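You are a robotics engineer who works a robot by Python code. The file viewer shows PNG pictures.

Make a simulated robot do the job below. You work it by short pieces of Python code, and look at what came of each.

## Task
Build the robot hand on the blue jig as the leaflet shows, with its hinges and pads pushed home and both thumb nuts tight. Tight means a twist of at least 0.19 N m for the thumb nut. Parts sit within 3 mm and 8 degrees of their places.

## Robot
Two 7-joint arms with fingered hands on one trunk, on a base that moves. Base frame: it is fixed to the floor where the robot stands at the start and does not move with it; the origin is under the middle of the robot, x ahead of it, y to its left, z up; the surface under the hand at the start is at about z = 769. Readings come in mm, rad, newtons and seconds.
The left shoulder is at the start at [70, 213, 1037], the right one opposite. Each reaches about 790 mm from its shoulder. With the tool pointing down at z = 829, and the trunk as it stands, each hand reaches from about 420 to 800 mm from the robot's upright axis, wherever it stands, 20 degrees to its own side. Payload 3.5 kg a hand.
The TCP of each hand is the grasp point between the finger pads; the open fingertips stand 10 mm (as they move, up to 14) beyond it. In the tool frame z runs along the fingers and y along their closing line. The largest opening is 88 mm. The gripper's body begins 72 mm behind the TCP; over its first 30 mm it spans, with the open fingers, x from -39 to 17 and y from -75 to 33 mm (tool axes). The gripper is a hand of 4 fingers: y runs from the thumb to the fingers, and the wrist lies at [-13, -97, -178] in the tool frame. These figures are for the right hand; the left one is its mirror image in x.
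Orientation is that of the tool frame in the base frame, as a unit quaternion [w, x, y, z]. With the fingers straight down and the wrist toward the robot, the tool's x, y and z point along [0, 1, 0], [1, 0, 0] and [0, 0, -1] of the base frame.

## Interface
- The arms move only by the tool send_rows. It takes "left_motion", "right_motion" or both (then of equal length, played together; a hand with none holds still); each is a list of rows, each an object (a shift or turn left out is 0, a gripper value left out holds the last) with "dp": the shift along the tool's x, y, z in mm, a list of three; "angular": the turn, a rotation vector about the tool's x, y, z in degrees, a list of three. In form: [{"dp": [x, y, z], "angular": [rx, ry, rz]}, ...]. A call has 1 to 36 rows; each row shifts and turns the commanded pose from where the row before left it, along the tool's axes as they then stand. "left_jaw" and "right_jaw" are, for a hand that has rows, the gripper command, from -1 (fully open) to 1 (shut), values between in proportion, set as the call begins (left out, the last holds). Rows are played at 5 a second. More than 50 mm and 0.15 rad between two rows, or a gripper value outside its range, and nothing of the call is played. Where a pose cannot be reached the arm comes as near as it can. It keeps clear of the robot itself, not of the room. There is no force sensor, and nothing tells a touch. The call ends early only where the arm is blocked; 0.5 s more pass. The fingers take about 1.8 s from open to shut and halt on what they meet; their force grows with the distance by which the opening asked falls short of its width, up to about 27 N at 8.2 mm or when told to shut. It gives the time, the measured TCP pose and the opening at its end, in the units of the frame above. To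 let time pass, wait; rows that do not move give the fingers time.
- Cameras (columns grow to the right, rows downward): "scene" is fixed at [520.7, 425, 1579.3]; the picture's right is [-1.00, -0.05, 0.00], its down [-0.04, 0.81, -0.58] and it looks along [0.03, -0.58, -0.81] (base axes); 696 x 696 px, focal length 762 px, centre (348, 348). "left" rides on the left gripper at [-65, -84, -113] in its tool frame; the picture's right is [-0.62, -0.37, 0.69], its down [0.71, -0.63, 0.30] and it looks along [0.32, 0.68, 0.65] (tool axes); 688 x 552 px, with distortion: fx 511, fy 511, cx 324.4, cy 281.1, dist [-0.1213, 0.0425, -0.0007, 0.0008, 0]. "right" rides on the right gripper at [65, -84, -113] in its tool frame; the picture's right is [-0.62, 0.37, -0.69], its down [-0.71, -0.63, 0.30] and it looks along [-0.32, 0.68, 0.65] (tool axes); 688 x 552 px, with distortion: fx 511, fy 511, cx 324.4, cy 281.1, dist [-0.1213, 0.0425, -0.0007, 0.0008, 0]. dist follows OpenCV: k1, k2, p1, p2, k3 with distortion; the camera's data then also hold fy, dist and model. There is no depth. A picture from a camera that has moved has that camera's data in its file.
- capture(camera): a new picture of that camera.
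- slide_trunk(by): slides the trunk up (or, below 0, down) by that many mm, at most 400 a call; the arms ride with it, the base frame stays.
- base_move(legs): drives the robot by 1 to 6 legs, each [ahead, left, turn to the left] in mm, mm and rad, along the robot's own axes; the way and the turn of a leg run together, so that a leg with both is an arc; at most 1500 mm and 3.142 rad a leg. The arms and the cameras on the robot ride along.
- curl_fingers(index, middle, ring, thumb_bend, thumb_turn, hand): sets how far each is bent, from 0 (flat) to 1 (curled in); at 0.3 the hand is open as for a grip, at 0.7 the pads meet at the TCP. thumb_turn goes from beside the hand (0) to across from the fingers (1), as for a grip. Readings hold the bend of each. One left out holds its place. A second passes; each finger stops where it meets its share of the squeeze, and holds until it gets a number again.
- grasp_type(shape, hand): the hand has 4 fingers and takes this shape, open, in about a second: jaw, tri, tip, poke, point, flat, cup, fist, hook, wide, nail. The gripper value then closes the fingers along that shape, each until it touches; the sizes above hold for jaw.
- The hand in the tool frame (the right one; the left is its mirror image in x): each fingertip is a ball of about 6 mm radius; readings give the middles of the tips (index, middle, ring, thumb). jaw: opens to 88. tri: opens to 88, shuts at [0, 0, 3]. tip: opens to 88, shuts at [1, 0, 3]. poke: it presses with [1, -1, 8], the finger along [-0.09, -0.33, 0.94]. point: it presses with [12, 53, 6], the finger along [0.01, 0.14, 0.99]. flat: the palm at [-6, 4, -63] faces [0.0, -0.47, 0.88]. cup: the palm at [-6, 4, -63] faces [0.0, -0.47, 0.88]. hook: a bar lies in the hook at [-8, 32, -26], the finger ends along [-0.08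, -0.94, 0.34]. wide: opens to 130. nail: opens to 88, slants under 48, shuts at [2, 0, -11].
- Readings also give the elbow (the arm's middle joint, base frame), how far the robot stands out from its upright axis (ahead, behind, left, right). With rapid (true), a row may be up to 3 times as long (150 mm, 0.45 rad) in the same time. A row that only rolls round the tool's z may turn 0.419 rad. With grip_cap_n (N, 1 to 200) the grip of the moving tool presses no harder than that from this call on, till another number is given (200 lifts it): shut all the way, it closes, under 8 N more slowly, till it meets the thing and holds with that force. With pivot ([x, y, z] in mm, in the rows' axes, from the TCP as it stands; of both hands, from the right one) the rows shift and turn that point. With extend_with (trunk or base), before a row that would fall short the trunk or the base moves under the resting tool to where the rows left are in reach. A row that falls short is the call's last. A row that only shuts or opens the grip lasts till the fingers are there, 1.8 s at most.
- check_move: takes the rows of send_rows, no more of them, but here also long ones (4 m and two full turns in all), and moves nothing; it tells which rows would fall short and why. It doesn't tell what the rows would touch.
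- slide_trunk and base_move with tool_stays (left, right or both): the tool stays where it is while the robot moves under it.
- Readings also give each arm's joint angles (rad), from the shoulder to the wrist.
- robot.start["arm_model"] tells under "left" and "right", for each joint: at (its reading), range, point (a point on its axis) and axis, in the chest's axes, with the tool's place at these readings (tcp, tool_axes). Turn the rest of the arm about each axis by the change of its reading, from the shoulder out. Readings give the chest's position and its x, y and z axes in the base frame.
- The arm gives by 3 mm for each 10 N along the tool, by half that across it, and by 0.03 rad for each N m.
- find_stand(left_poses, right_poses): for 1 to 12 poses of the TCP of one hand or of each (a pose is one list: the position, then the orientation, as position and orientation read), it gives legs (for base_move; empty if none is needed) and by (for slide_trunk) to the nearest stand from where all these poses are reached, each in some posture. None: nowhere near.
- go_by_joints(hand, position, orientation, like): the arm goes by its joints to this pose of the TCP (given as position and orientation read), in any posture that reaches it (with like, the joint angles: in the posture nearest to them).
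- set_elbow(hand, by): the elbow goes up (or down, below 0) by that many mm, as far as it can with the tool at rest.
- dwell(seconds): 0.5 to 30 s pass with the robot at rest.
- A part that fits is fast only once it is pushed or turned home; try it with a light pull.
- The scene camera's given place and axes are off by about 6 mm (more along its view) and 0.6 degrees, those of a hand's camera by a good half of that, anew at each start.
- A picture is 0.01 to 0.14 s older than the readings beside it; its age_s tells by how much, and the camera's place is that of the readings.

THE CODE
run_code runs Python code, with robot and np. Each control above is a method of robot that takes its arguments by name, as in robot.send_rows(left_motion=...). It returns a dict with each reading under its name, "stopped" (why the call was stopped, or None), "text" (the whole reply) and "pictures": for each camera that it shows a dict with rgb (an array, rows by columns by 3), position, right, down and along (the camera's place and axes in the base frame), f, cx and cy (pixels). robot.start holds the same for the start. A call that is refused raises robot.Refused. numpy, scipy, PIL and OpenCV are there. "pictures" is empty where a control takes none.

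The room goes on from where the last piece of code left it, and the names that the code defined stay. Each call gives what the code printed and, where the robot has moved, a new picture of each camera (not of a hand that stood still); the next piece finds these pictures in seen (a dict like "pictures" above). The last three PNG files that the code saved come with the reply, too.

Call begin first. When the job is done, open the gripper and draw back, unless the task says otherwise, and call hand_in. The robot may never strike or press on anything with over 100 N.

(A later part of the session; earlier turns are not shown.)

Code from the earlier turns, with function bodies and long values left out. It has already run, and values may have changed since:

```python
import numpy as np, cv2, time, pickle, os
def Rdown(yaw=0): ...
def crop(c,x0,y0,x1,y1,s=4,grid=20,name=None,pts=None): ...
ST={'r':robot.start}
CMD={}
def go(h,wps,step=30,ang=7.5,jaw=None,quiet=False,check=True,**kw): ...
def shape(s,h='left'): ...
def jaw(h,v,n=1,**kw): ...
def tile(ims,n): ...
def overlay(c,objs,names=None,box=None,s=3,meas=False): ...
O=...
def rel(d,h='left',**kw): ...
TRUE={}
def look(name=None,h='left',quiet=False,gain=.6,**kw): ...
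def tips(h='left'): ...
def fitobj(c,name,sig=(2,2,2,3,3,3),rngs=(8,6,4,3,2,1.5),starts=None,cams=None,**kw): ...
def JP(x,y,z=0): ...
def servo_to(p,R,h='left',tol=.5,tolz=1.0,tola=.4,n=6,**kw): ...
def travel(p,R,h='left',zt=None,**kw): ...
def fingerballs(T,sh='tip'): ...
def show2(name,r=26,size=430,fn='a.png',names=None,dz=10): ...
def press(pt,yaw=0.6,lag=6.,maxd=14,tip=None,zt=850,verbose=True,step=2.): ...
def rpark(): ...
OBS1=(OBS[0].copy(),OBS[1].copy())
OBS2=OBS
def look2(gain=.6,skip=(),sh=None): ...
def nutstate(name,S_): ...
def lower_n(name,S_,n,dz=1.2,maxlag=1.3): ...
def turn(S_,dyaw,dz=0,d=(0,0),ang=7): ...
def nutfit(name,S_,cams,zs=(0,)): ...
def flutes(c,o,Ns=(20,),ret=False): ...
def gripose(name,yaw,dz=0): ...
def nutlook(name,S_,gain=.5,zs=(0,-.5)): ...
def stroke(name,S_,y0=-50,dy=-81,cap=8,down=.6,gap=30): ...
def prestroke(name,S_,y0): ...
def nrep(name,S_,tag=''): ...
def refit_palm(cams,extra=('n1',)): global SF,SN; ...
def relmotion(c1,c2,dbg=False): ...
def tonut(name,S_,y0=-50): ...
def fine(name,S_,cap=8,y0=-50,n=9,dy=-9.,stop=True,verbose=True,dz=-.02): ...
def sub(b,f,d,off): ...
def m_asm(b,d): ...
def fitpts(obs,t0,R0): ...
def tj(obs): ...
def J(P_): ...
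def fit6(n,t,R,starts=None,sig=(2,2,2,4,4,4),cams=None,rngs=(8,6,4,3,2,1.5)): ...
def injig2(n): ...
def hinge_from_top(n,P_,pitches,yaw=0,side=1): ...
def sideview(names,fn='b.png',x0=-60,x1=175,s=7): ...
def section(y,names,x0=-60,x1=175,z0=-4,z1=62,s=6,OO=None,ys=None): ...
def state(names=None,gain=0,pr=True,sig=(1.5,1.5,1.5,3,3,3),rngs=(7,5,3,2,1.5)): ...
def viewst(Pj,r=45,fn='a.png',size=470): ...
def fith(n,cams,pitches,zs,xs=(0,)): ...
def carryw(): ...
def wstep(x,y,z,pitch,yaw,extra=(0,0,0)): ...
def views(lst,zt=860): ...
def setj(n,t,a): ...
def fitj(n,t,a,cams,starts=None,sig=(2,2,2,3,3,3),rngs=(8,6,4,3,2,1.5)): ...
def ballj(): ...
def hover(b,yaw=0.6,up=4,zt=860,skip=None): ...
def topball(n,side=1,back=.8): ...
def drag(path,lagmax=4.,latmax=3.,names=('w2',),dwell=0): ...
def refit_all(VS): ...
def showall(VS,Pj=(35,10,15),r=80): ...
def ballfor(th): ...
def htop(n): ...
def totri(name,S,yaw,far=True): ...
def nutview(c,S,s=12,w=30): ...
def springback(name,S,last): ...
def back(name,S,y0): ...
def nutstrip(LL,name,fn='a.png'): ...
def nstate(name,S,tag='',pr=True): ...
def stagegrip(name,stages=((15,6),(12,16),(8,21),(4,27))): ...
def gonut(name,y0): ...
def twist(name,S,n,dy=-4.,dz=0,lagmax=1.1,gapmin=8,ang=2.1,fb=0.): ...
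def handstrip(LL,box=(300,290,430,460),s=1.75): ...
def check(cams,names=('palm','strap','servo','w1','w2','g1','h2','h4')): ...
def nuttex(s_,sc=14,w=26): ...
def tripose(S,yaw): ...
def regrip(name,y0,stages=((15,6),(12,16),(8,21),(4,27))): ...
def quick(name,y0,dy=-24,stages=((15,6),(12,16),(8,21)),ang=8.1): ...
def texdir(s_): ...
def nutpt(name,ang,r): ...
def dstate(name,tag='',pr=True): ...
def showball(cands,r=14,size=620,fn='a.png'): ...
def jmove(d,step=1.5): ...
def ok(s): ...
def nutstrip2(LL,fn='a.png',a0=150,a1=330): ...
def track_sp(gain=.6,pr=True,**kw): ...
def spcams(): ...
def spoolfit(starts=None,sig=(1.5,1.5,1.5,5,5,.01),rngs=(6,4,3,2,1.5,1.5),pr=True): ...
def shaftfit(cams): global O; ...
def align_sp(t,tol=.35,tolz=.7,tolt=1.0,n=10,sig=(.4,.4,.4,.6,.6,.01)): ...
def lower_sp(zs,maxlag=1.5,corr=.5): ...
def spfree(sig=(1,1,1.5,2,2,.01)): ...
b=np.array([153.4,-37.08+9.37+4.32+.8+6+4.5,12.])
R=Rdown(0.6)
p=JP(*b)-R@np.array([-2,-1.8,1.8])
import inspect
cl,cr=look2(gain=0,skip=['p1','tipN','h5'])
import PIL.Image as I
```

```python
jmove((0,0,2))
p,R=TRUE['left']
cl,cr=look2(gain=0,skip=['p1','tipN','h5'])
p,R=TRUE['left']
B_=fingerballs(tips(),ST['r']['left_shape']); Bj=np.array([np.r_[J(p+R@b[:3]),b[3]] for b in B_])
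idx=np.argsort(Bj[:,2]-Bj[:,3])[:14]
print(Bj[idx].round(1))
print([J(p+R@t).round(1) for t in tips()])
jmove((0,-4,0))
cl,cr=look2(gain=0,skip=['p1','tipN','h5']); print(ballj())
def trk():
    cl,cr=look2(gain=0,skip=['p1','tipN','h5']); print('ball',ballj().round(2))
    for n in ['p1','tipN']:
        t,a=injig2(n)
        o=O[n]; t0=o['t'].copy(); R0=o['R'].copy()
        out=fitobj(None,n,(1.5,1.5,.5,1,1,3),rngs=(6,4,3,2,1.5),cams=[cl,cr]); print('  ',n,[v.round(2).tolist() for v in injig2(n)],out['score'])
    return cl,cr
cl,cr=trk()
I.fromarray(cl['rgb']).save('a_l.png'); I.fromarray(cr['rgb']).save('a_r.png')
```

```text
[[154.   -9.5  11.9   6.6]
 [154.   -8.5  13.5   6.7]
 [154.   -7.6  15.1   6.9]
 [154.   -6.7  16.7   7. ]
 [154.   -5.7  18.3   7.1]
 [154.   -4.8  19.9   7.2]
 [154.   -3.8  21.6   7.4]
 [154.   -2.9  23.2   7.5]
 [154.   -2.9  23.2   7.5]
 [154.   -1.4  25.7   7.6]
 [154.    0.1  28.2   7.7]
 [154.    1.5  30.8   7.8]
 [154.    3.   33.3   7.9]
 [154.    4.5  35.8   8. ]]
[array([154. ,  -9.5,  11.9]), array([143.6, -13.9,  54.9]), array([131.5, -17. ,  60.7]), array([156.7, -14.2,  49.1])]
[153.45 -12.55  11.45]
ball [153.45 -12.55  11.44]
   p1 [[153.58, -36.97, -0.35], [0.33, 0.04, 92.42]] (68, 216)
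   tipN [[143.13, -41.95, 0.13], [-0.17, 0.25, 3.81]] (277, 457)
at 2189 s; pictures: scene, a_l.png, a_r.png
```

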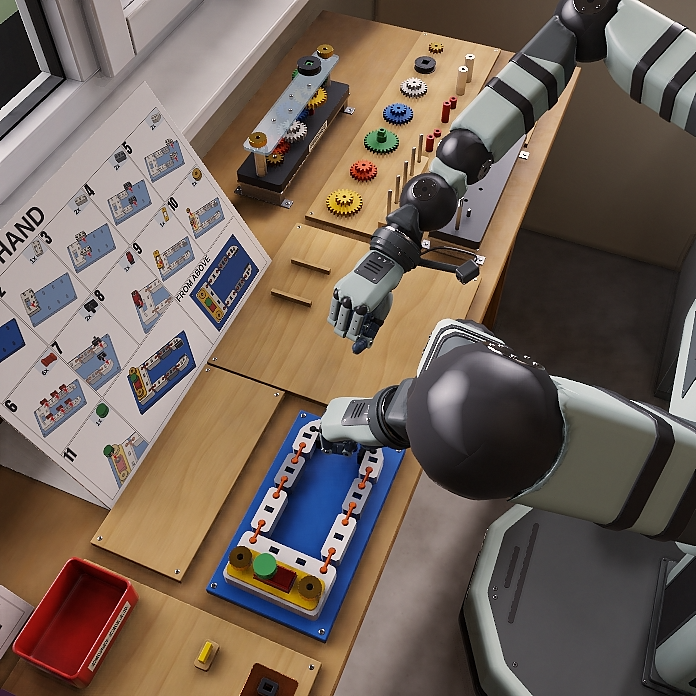

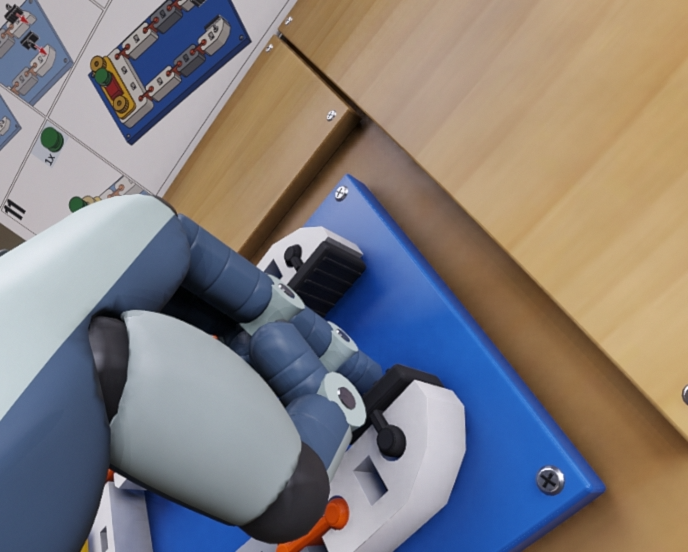

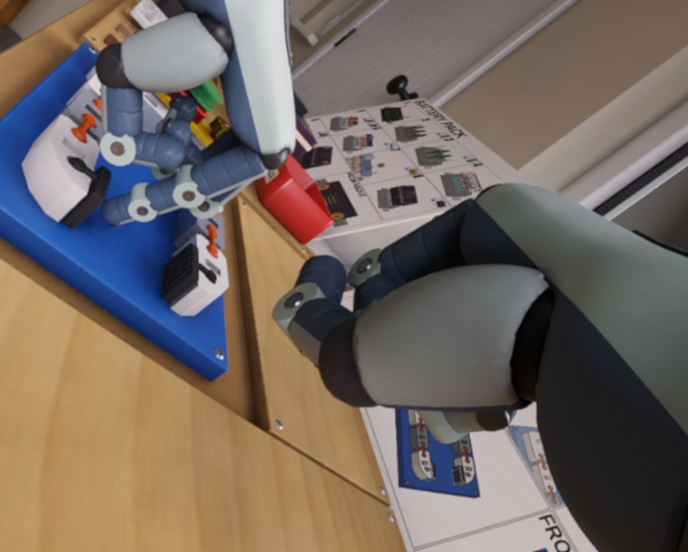

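```python
for k in range(7):
    jmove((0,-0.8,0),step=.8)
    cl,cr=trk()
    if injig2('p1')[0][1]<-38.2: break
I.fromarray(cl['rgb']).save('a_l.png'); I.fromarray(cr['rgb']).save('a_r.png')
```

```text
ball [153.82 -13.44  11.67]
   p1 [[153.59, -36.91, -0.38], [0.41, -0.32, 92.41]] (69, 214)
   tipN [[143.13, -41.95, 0.13], [-0.21, 0.26, 3.79]] (276, 457)
ball [153.85 -13.42  11.74]
   p1 [[153.53, -36.8, -0.45], [0.49, -0.51, 92.52]] (72, 215)
   tipN [[143.08, -41.94, 0.1], [-0.25, 0.23, 3.78]] (279, 457)
ball [153.67 -14.62  11.33]
   p1 [[153.46, -36.69, -0.52], [0.57, -0.62, 91.95]] (68, 210)
   tipN [[143.11, -41.94, 0.13], [-0.23, 0.21, 3.78]] (271, 458)
ball [153.24 -16.03  11.43]
   p1 [[153.42, -36.66, -0.51], [0.76, -0.63, 91.68]] (68, 205)
   tipN [[143.11, -41.91, 0.14], [-0.23, 0.24, 3.74]] (270, 464)
ball [153.73 -16.87  10.95]
   p1 [[153.59, -37.29, -0.55], [0.81, -0.72, 92.03]] (60, 193)
   tipN [[143.13, -41.97, 0.15], [-0.41, 0.22, 3.71]] (266, 458)
ball [153.76 -16.98  10.88]
   p1 [[153.6, -37.37, -0.58], [0.72, -0.7, 92.0]] (61, 192)
   tipN [[143.12, -41.96, 0.15], [-0.32, 0.27, 3.72]] (265, 459)
ball [153.4  -19.02  11.17]
   p1 [[153.1, -38.84, -0.8], [0.67, -0.52, 91.26]] (61, 159)
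   tipN [[142.91, -42.36, 0.21], [-0.28, 0.24, 0.04]] (254, 453)
at 2192 s; pictures: scene, left, a_l.png, a_r.png
```

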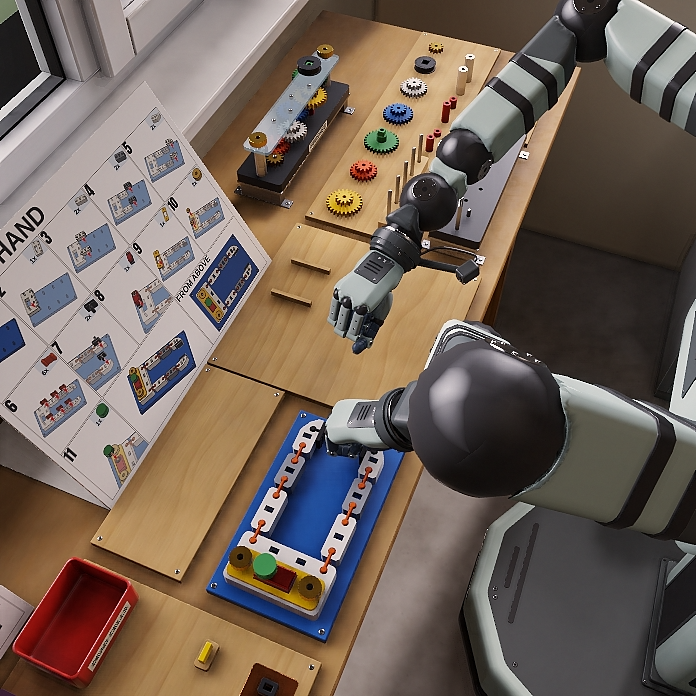

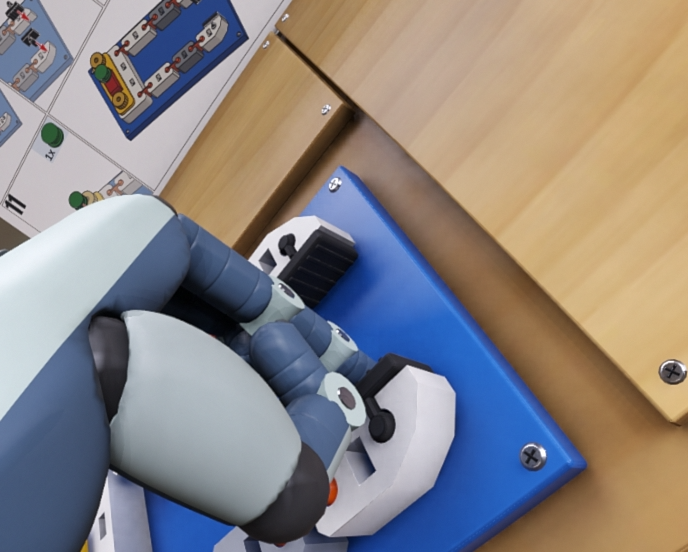

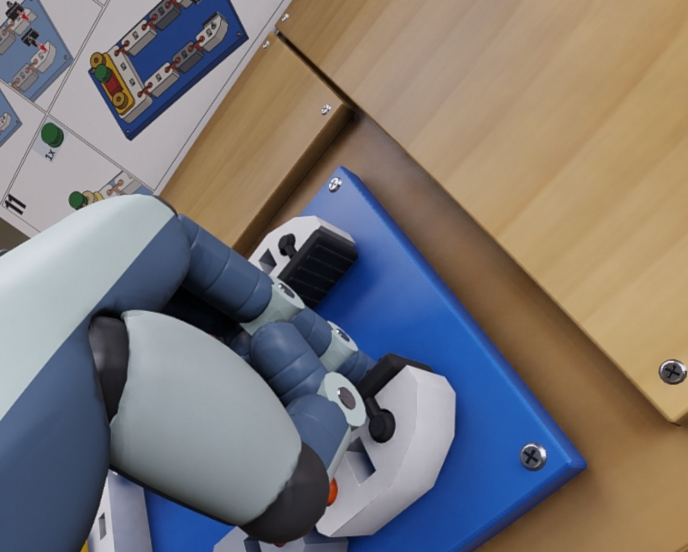

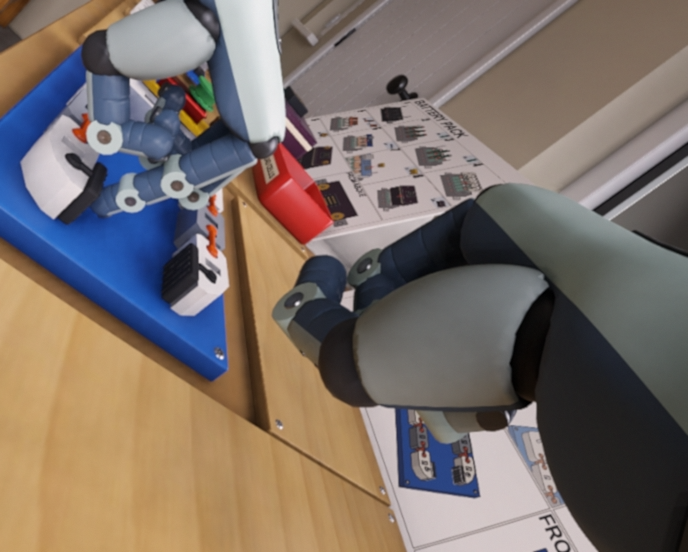

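```python
jmove((0,8,0),step=2)
rel((0,0,30),step=8); rel((0,0,40),step=15)
print(CMD['left'][0])
MOV=['p1','p2','tipN','tipF','h5','h6']
print(list(O.keys()))
cams=views([((510,165,850),0.6),((500,200,850),25),((520,190,850),-25)])
for n in ['tipN','p1','h5','tipF','p2','h6']:
    t,a=injig2(n)
    out=fitobj(None,n,(2,2,1,2,2,3),rngs=(8,6,4,3,2,1.5),cams=cams); print('  ',n,[v.round(2).tolist() for v in injig2(n)],out['score'])
I.fromarray(cams[0]['rgb']).save('a_l.png'); I.fromarray(cams[-1]['rgb']).save('a_r.png')
```

```text
[521.31 167.81 851.88]
['jig', 'tipN', 'tipF', 'g1', 'g2', 'w1', 'w2', 'h5', 'h6', 'h4', 'h3', 'h2', 'h1', 'p1', 'p2', 'spool', 'trayA', 'trayB', 'palm', 'strap', 'servo', 'n1', 'n2']
[510.47 162.61 849.38] (634, 0.19) [0.14 0.12 0.22]
[500.55 201.69 851.21] (1265, 0.21) [0.11 0.14 0.12]
[519.61 190.42 848.31] (638, 0.12) [0.1  0.12 0.17]
   tipN [[142.88, -42.35, 0.16], [-0.37, 0.18, -0.04]] (770, 1034)
   p1 [[153.17, -39.19, -0.44], [1.16, 0.34, 91.32]] (193, 454)
   h5 [[117.96, -42.51, -0.49], [0.59, 0.1, -0.02]] (164, 376)
   tipF [[142.99, 41.89, 0.2], [-0.05, 0.27, 2.0]] (567, 695)
   p2 [[153.94, 39.32, -0.29], [-0.95, -0.25, -88.46]] (293, 570)
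   h6 [[70.45, -42.12, -0.39], [0.28, -0.14, -0.48]] (67, 145)
at 2200 s; pictures: scene, left, a_l.png, a_r.png
```

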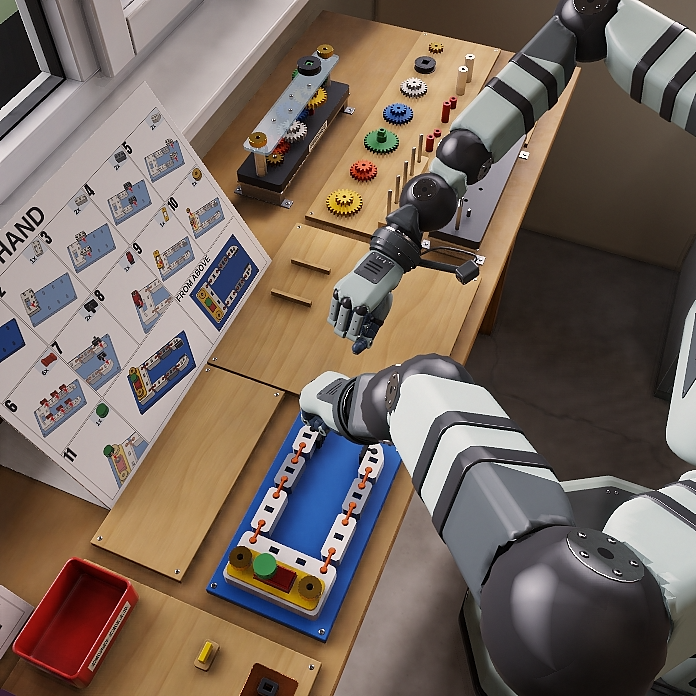

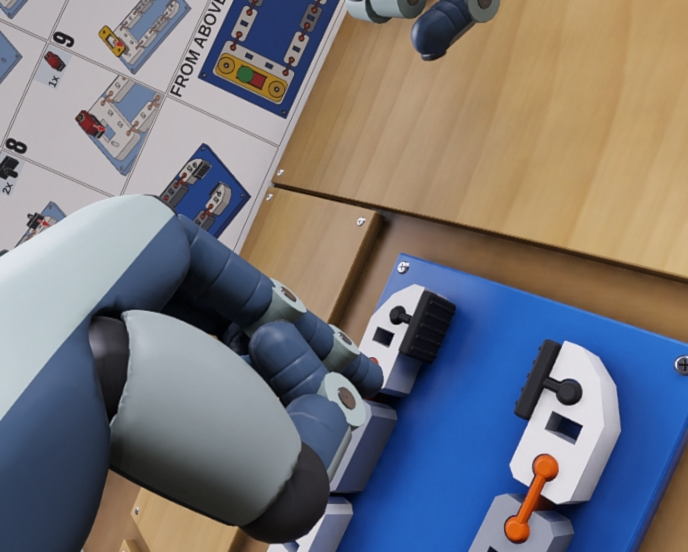

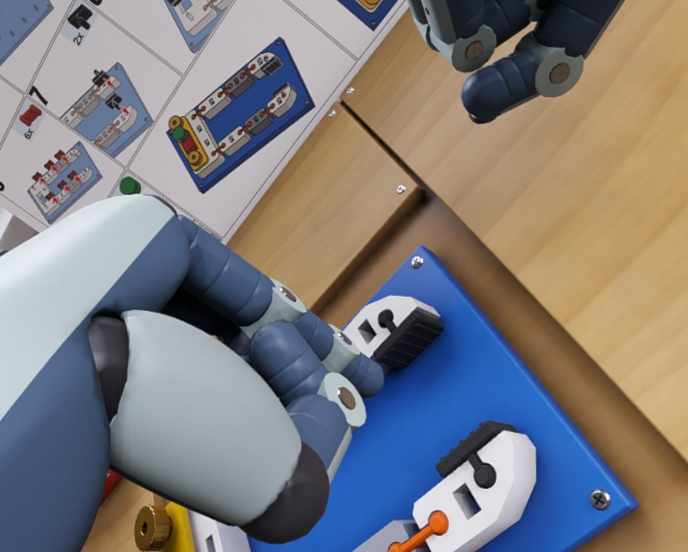

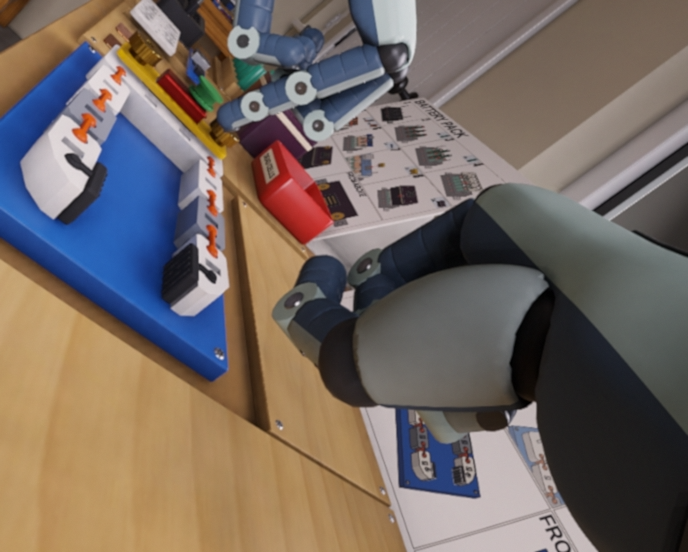

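```python
MOV=['p1','p2']
cams2=views([((505,230,860),20),((510,280,875),0.6),((520,330,880),-20),((520,330,880),-50),((530,290,880),-80)],zt=880)
for n in ['palm','w1','w2','g1','g2','tipN','tipF','h1','h2','h3','h4','h5','h6','p1','p2','servo','strap','spool']:
    try:
        out=fitobj(None,n,(1.5,1.5,1,1.5,1.5,2),rngs=(6,4,3,2,1.5),cams=cams2+cams[:3]); print('  %-5s'%n,[v.round(2).tolist() for v in injig2(n)],out['score'])
    except Exception as e: print(n,e)
for i,k in enumerate([1,2,4]): I.fromarray(cams2[k]['rgb']).save('v%d.png'%i)
```

```text
[504.97 230.22 860.95] (1891, 0.14) [0.08 0.11 0.09]
[510.81 280.   875.5 ] (2303, 0.17) [0.09 0.12 0.09]
[516.87 328.43 879.29] (2725, 0.18) [0.08 0.11 0.09]
[519.06 329.97 880.62] (3461, 0.16) [0.08 0.08 0.07]
[530.76 288.87 879.73] (2574, 0.15) [0.11 0.08 0.09]
  palm  [[0.24, 0.29, 0.4], [0.03, -0.07, -0.85]] (1235, 1492)
  w1    [[41.4, -41.98, 0.22], [-0.22, 0.03, -0.92]] (1401, 1616)
  w2    [[41.32, 42.25, 0.28], [-0.05, -0.09, -0.55]] (1386, 1581)
  g1    [[94.05, 41.83, 0.26], [-0.08, 0.04, -2.01]] (1438, 1842)
  g2    [[93.97, -42.24, 0.17], [-0.21, -0.0, -0.83]] (1252, 1638)
  tipN  [[142.9, -42.34, 0.15], [-0.35, 0.08, -0.09]] (1361, 1698)
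  tipF  [[143.06, 41.85, 0.22], [-0.08, 0.05, 1.89]] (1517, 1790)
  h1    [[117.95, 42.74, -0.17], [4.92, -0.52, -0.14]] (308, 761)
  h2    [[12.28, -41.63, -0.42], [-0.38, 0.25, 1.78]] (195, 579)
  h3    [[70.36, 43.48, -0.08], [4.8, -0.35, 0.3]] (306, 670)
  h4    [[12.74, 43.06, -0.28], [2.59, -0.51, 0.02]] (193, 452)
  h5    [[117.96, -42.43, -0.43], [0.9, -0.14, 0.13]] (325, 726)
  h6    [[70.05, -42.11, -0.45], [0.57, -0.19, -0.61]] (286, 653)
  p1    [[153.2, -39.22, -0.25], [1.41, 0.42, 91.34]] (333, 759)
  p2    [[154.02, 39.25, -0.22], [-1.0, -0.3, -88.77]] (694, 1305)
  servo [[-27.3, 0.92, 2.12], [0.76, 0.1, -0.71]] (266, 557)
  strap [[-27.57, 0.64, 20.72], [0.09, -0.61, -0.92]] (754, 1114)
  spool [[-27.15, 10.64, 38.46], [1.21, 0.22, 99.62]] (313, 603)
at 2211 s; pictures: scene, left, v0.png, v1.png, v2.png
```

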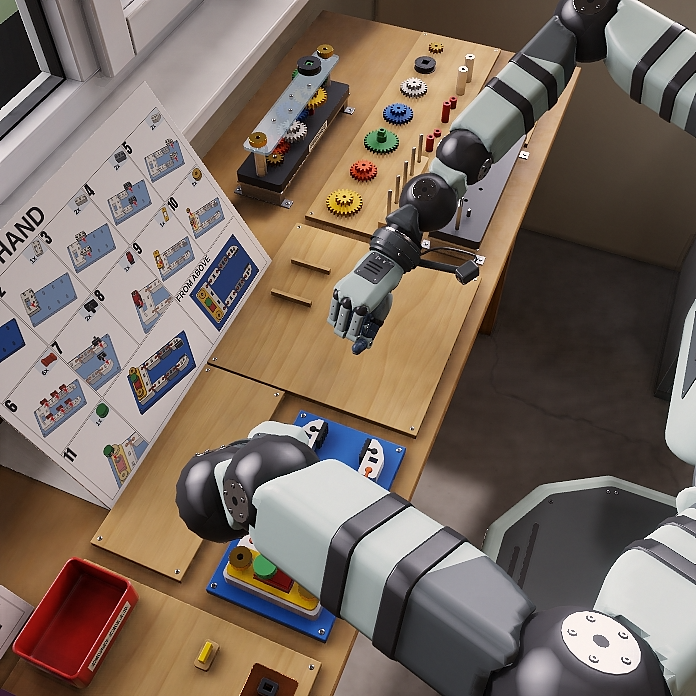

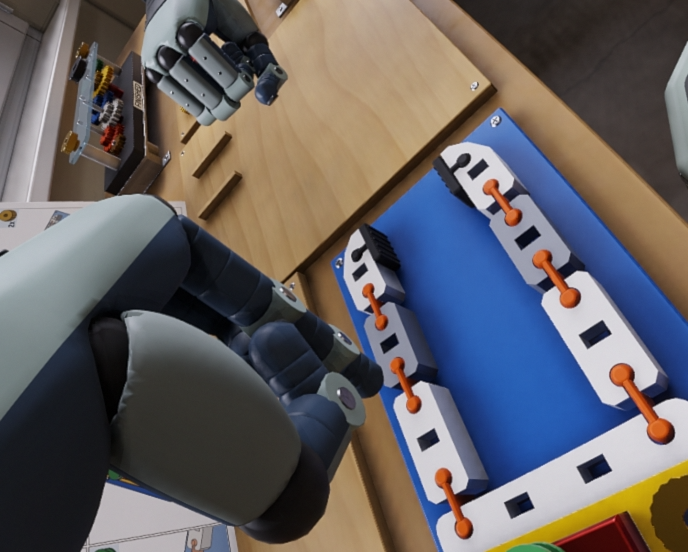

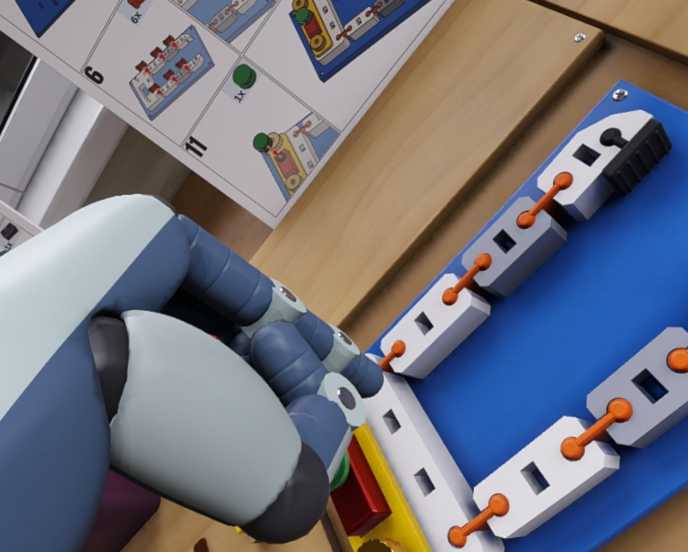

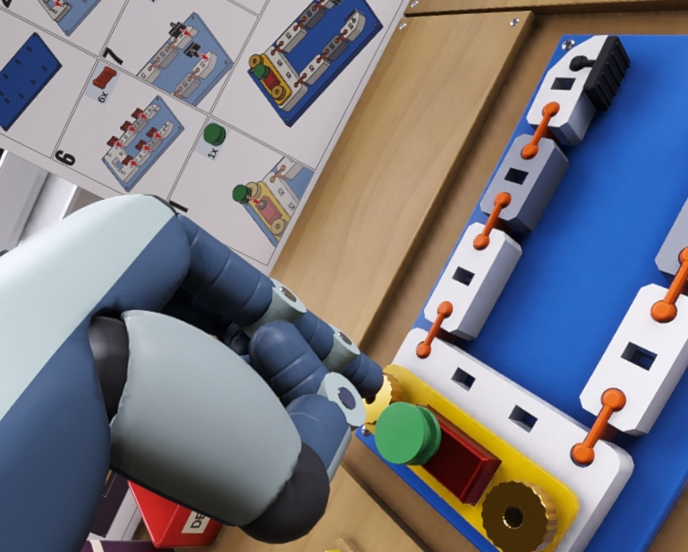

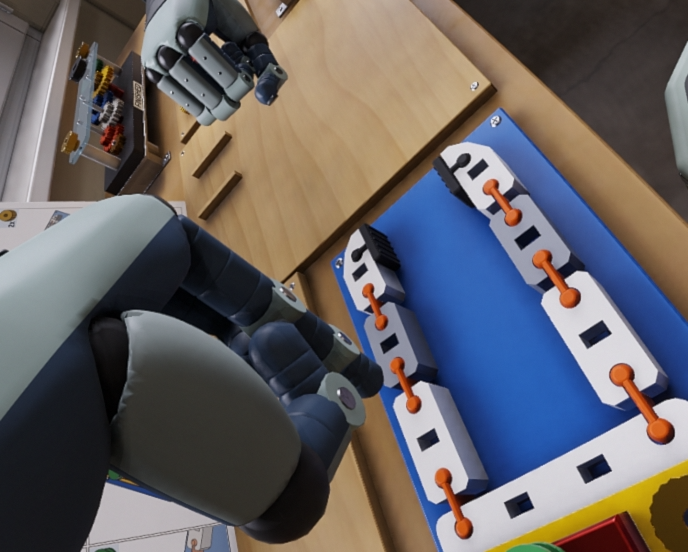

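```python
allc=cams2+cams[:3]
nom={'h1':(118,41.3),'h3':(70.1,42.2),'h4':(12.7,42.2),'h5':(118,-42.3),'h6':(70.1,-42.1),'h2':(12.3,-41.6)}
for n,(x,y) in nom.items():
    fitj(n,(x,y,-0.3),0,allc,sig=(1.5,1.5,1.5,.15,.15,2),rngs=(5,4,3,2,1.5))
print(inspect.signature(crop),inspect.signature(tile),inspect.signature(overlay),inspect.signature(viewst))
```

```text
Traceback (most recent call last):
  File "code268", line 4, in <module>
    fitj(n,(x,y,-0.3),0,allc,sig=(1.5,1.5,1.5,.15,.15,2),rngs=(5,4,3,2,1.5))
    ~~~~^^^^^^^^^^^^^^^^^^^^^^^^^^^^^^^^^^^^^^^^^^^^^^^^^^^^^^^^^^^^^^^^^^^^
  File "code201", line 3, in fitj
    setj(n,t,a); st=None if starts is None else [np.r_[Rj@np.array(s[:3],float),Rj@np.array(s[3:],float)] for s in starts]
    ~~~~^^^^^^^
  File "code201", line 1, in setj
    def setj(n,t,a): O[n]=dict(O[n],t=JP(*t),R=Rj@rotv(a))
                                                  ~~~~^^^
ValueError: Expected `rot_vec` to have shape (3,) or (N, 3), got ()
at 2211 s; pictures: none, as the robot has not moved
```

```python
for n,(x,y) in nom.items():
    fitj(n,(x,y,-0.3),(0,0,0),allc,sig=(1.5,1.5,1.5,.15,.15,2),rngs=(5,4,3,2,1.5))
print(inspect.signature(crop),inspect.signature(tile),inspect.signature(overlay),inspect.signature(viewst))
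```

```text
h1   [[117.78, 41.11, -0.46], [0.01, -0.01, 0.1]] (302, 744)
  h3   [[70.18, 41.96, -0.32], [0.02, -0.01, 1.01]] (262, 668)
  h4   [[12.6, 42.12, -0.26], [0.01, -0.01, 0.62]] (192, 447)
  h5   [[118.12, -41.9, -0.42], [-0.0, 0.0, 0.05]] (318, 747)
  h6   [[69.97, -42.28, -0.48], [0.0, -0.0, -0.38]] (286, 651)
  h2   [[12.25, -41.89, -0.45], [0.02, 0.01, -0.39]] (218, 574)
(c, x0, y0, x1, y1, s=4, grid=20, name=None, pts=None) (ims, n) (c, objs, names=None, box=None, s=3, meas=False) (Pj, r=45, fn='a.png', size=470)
at 2211 s; pictures: none, as the robot has not moved
```

```python
c3=views([((500,370,885),-50),((490,380,885),-20)],zt=885)
for i in range(2): I.fromarray(c3[i]['rgb']).save('v%d.png'%i)
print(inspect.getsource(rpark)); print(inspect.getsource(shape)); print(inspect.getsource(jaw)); print(CMD['right'][0],CMD['left'][0])
```

```text
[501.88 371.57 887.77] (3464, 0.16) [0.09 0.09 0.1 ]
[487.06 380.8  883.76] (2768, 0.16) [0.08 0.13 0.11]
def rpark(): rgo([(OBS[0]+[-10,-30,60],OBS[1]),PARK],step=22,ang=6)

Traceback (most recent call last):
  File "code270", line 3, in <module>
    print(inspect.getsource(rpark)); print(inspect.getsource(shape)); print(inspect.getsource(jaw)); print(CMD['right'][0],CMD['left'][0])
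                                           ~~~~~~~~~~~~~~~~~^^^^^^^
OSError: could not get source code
at 2215 s; pictures: scene, left, v0.png, v1.png
```

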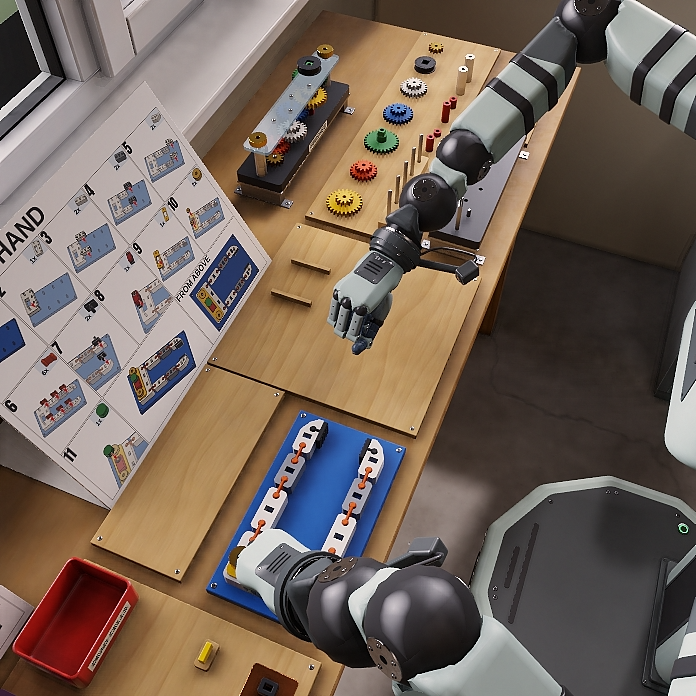

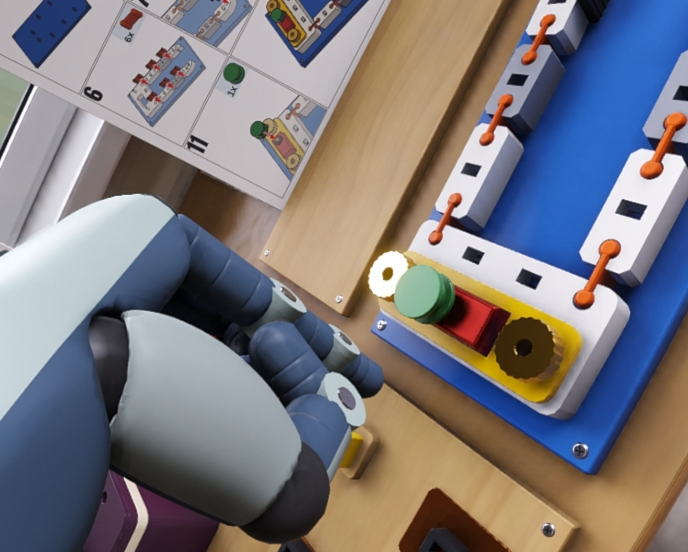

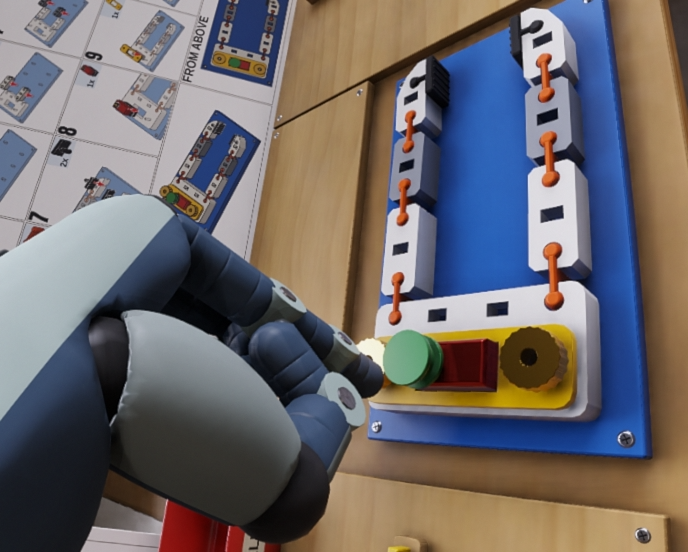

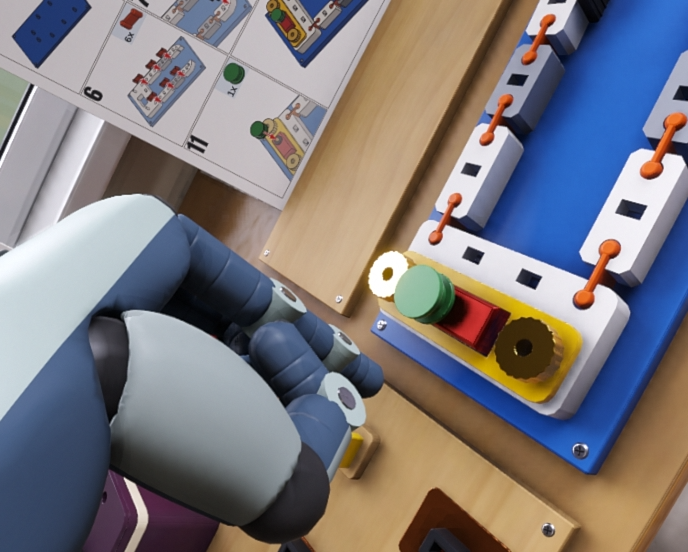

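```python
print(CMD['right'][0],CMD['left'][0])
rel((0,0,80),h='left',step=20)
rel((-70,40,0),h='left',step=20)
rel((0,0,110),h='right',step=20)
rel((-70,-60,0),h='right',step=20)
for h in ['left','right']:
    shape('jaw',h); jaw(h,-1)
r=robot.dwell(seconds=2)
print({k:(np.round(v,1).tolist() if not isinstance(v,(str,type(None),dict)) else v) for k,v in r.items() if ('position' in k or 'opening' in k) and k!='pictures'})
s=robot.capture(camera='scene')['pictures']['scene']['rgb']; s0=robot.start['pictures']['scene']['rgb']
I.fromarray(np.hstack([s0,s])).save('cmp.png')
```

```text
[560.57  63.63 829.44] [498.92 376.82 877.24]
{'left_position': [572.7, 207.0, 963.4], 'right_position': [464.8, -156.2, 939.1], 'chest position': [69.7, -23.4, 1033.9]}
at 2226 s; pictures: scene, right, left, cmp.png
```

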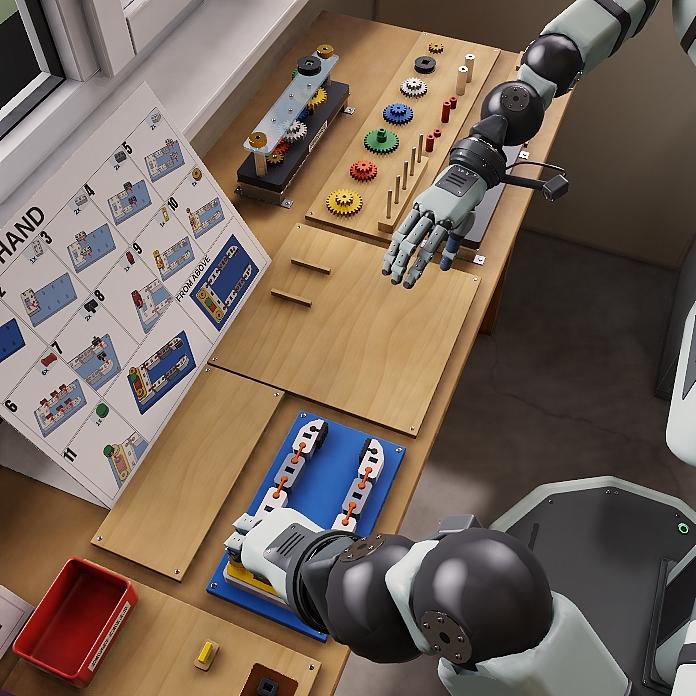

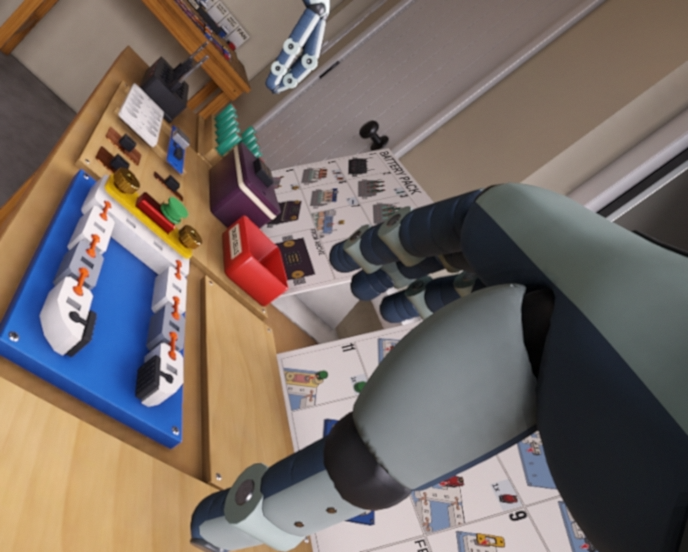

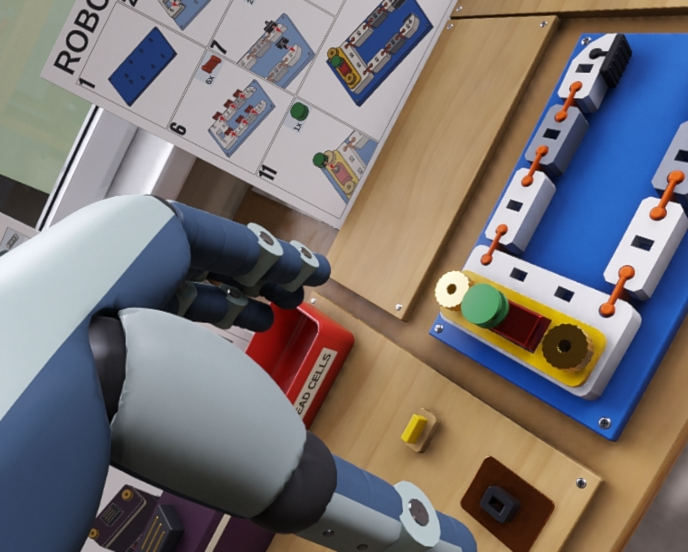

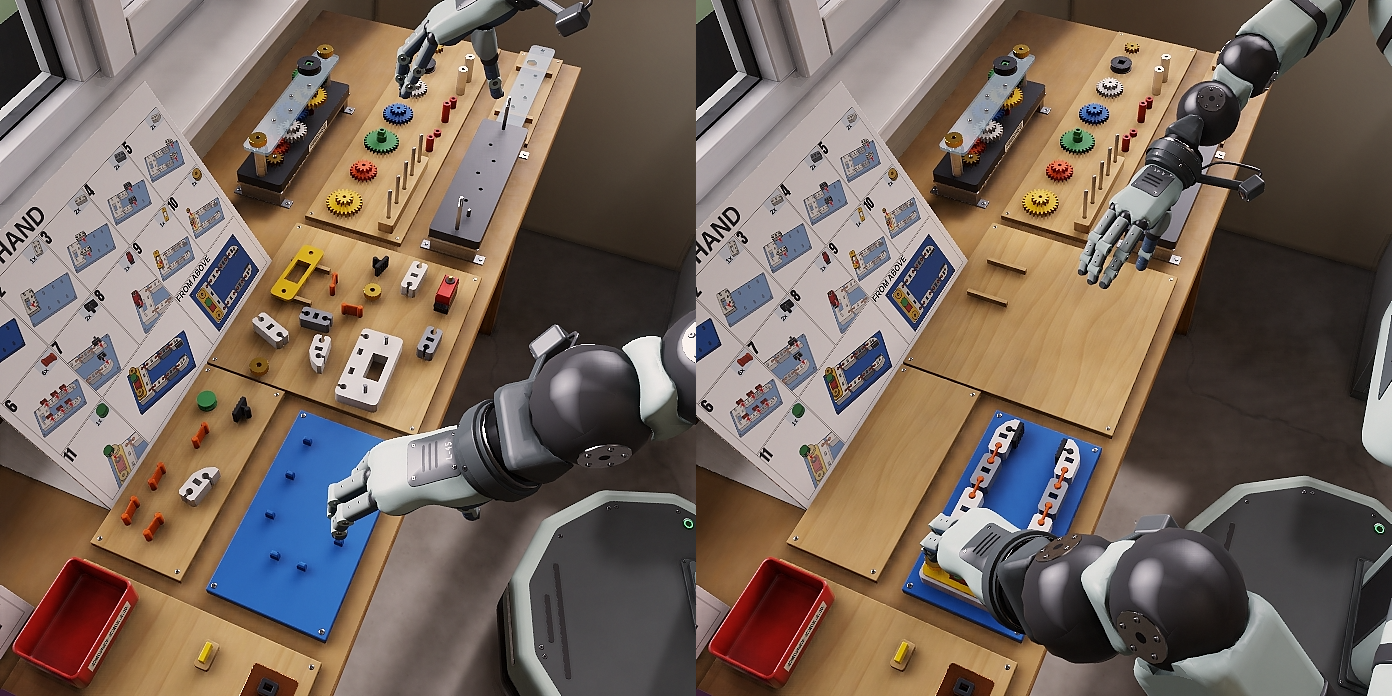

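```python
rel((-90,30,40),h='left',step=20)
rel((-60,0,60),h='right',step=20)
r=robot.dwell(seconds=1)
print(np.round(r['left_position']),np.round(r['right_position']),{k:v for k,v in r.items() if 'open' in k or 'jaw' in k or 'shape' in k})
s=robot.capture(camera='scene')['pictures']['scene']['rgb']
I.fromarray(np.hstack([s0[0:280,220:600],s[0:280,220:600]])).resize((1520,560),I.LANCZOS).save('cmp.png')
I.fromarray(s[390:660,180:430]).resize((750,810),I.LANCZOS).save('fin.png')
```

```text
[573. 207. 963.] [ 408. -137.  999.] {'left_shape': 'jaw', 'right_shape': 'jaw'}
at 2233 s; pictures: scene, right, cmp.png, fin.png
```

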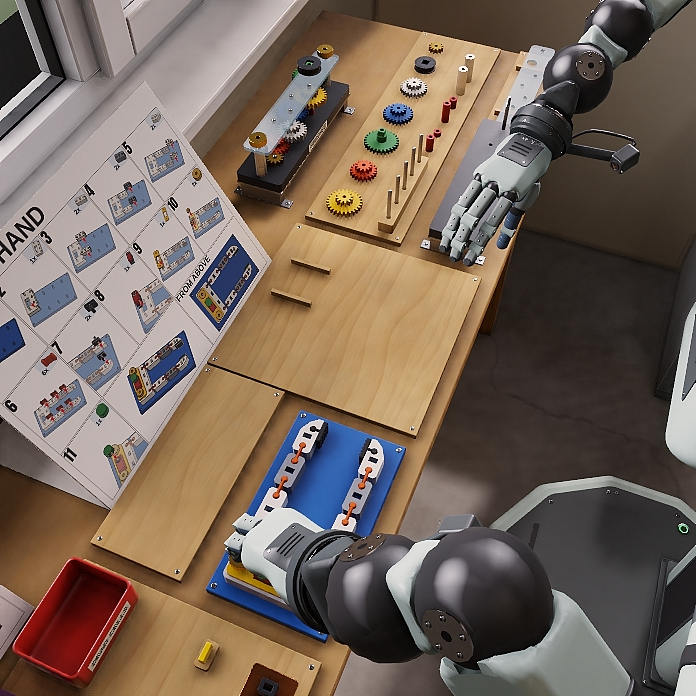

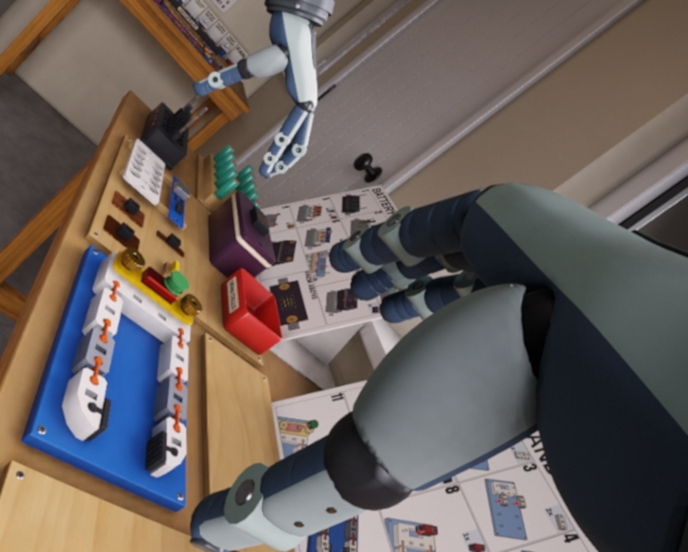

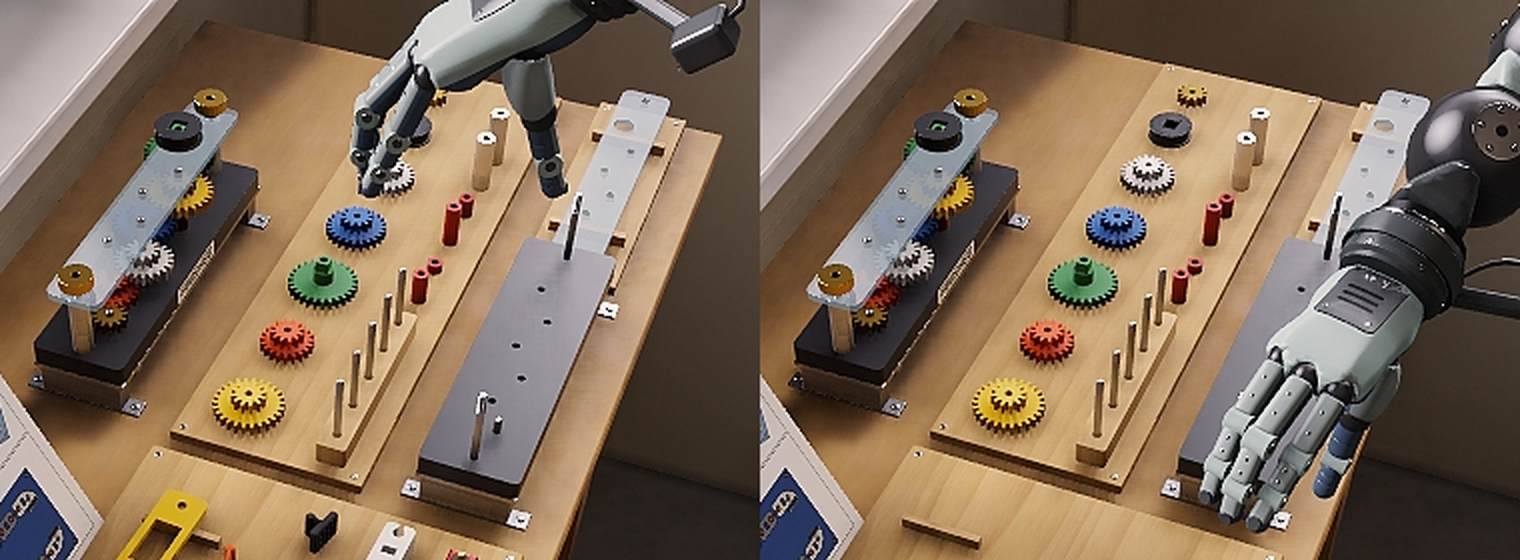

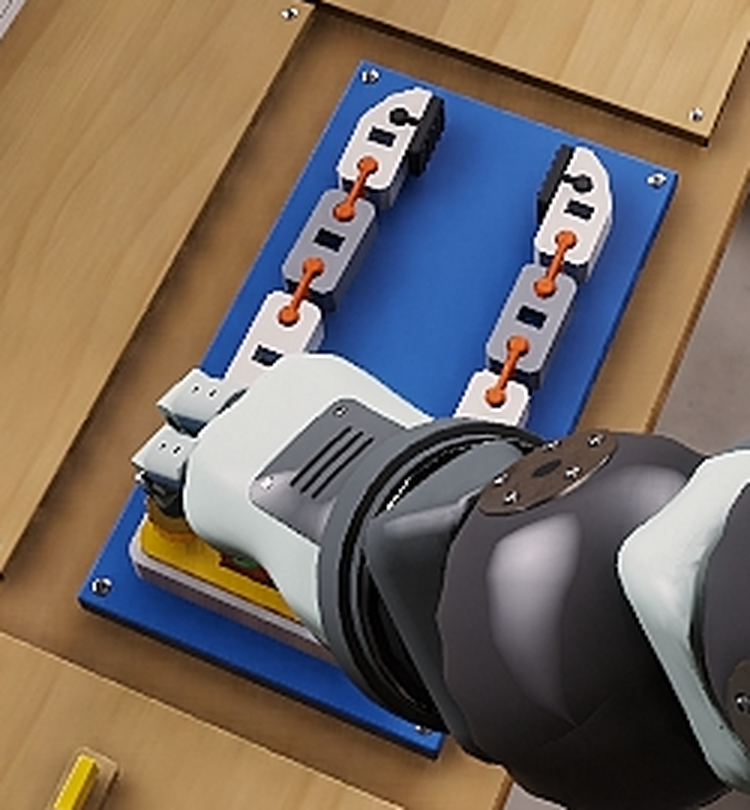

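```python
from scipy.spatial.transform import Rotation as Ro
q=r['left_orientation']; Rl=Ro.from_quat([q[1],q[2],q[3],q[0]]).as_matrix()
print(Rl.round(2)); print([k for k in r.keys()]); print(r['text'][:1500])
for d in [(-80,40,40),(0,0,60),(-40,60,40)]:
    dp=Rl.T@np.array(d,float)/4
    print(d,robot.check_move(left_motion=[{'dp':dp.tolist()}]*4)['text'][:500])
```

```text
[[ 0.64  0.76 -0.  ]
 [ 0.76 -0.64 -0.01]
 [-0.01  0.   -1.  ]]
['stopped', 'text', 't', 'left_position', 'left_orientation', 'left_finger_gap', 'left_shape', 'left_bend', 'left_fingertips', 'left_joint angles', 'left_elbow', 'right_position', 'right_orientation', 'right_finger_gap', 'right_shape', 'right_bend', 'right_fingertips', 'right_joint angles', 'right_elbow', 'trunk travel left (down, up)', 'robot x, y, heading', 'stands out', 'chest position', 'chest axes', 'pictures']
t: 2232.2
left_position: [572.7, 207.0, 963.4]
left_orientation: [0.002, 0.907, 0.422, -0.002]
left_finger_gap: 82.3
left_shape: jaw
left_bend: [0.32, 0.3, 0.3, 0.33, 0.97]
left_fingertips: [[-4.4, 47.1, 3.5], [9.2, 49.5, 2.5], [22.7, 49.9, 0.3], [0.4, -50.4, 1.4]]
left_joint angles: [2.978, 1.491, 0.808, 1.998, 1.464, -0.262, -1.368]
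left_elbow: [320.4, 423.9, 1072.5]
right_position: [407.6, -137.3, 999.2]
right_orientation: [0.076, 0.291, 0.921, 0.247]
right_finger_gap: 79.8
right_shape: jaw
right_bend: [0.31, 0.3, 0.3, 0.36, 0.97]
right_fingertips: [[5.5, 48.6, 1.8], [-9.6, 49.3, 4.5], [-23.0, 49.6, -0.1], [-0.4, -50.0, 1.3]]
right_joint angles: [2.342, 0.953, 1.115, 2.407, 0.22, -0.072, -1.133]
right_elbow: [129.8, -509.0, 1157.5]
trunk travel left (down, up): [-598.0, 242.0]
robot x, y, heading: [66.9, -28.0, -0.327]
stands out: [470.0, 265.0, 571.0, 508.0]
chest position: [69.6, -24.3, 1031.4]
chest axes: [[0.9469, -0.3214, -0.0021], [0.3214, 0.9469, -0.0008], [0.0022, 0.0001, 1.0]]
(-80, 40, 40) left hand would fall short: row 1, 2, 3, 4 (row 1: joint 1, 5 at its end (1 is at the shoulder); short by 25.0 mm and 0.0 rad; another posture of the arm reaches the last pose; with extend_with the robot looks for a place from which the rows are in reach)
left fingertips at the last pose, as now bent (base frame): [[523.0, 213.0, 1001.0], [535.0, 222.0, 1001.0], [544.0, 233.0, 1003.0], [452.0, 280.0, 1002.0]]
(0, 0, 60) left hand would fall short: row 1, 3 (row 1: joint 1, 5 at its end (1 is at the shoulder); short by 7.0 mm and 0.0 rad; another posture of the arm reaches the last pose; with extend_with the robot looks for a place from which the rows are in reach)
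left fingertips at the last pose, as now bent (base frame): [[603.0, 173.0, 1021.0], [614.0, 182.0, 1021.0], [623.0, 193.0, 1024.0], [532.0, 240.0, 1022.0]]
(-40, 60, 40) left hand would fall short: row 1, 2, 3, 4 (row 1: joint 1, 5 at its end (1 is at the shoulder); short by 21.0 mm and 0.0 rad; another posture of the arm reaches the last pose; with extend_with the robot looks for a place from which the rows are in reach)
left fingertips at the last pose, as now bent (base frame): [[563.0, 233.0, 1001.0], [575.0, 242.0, 1001.0], [584.0, 253.0, 1004.0], [492.0, 300.0, 1003.0]]
at 2236 s; pictures: scene
```

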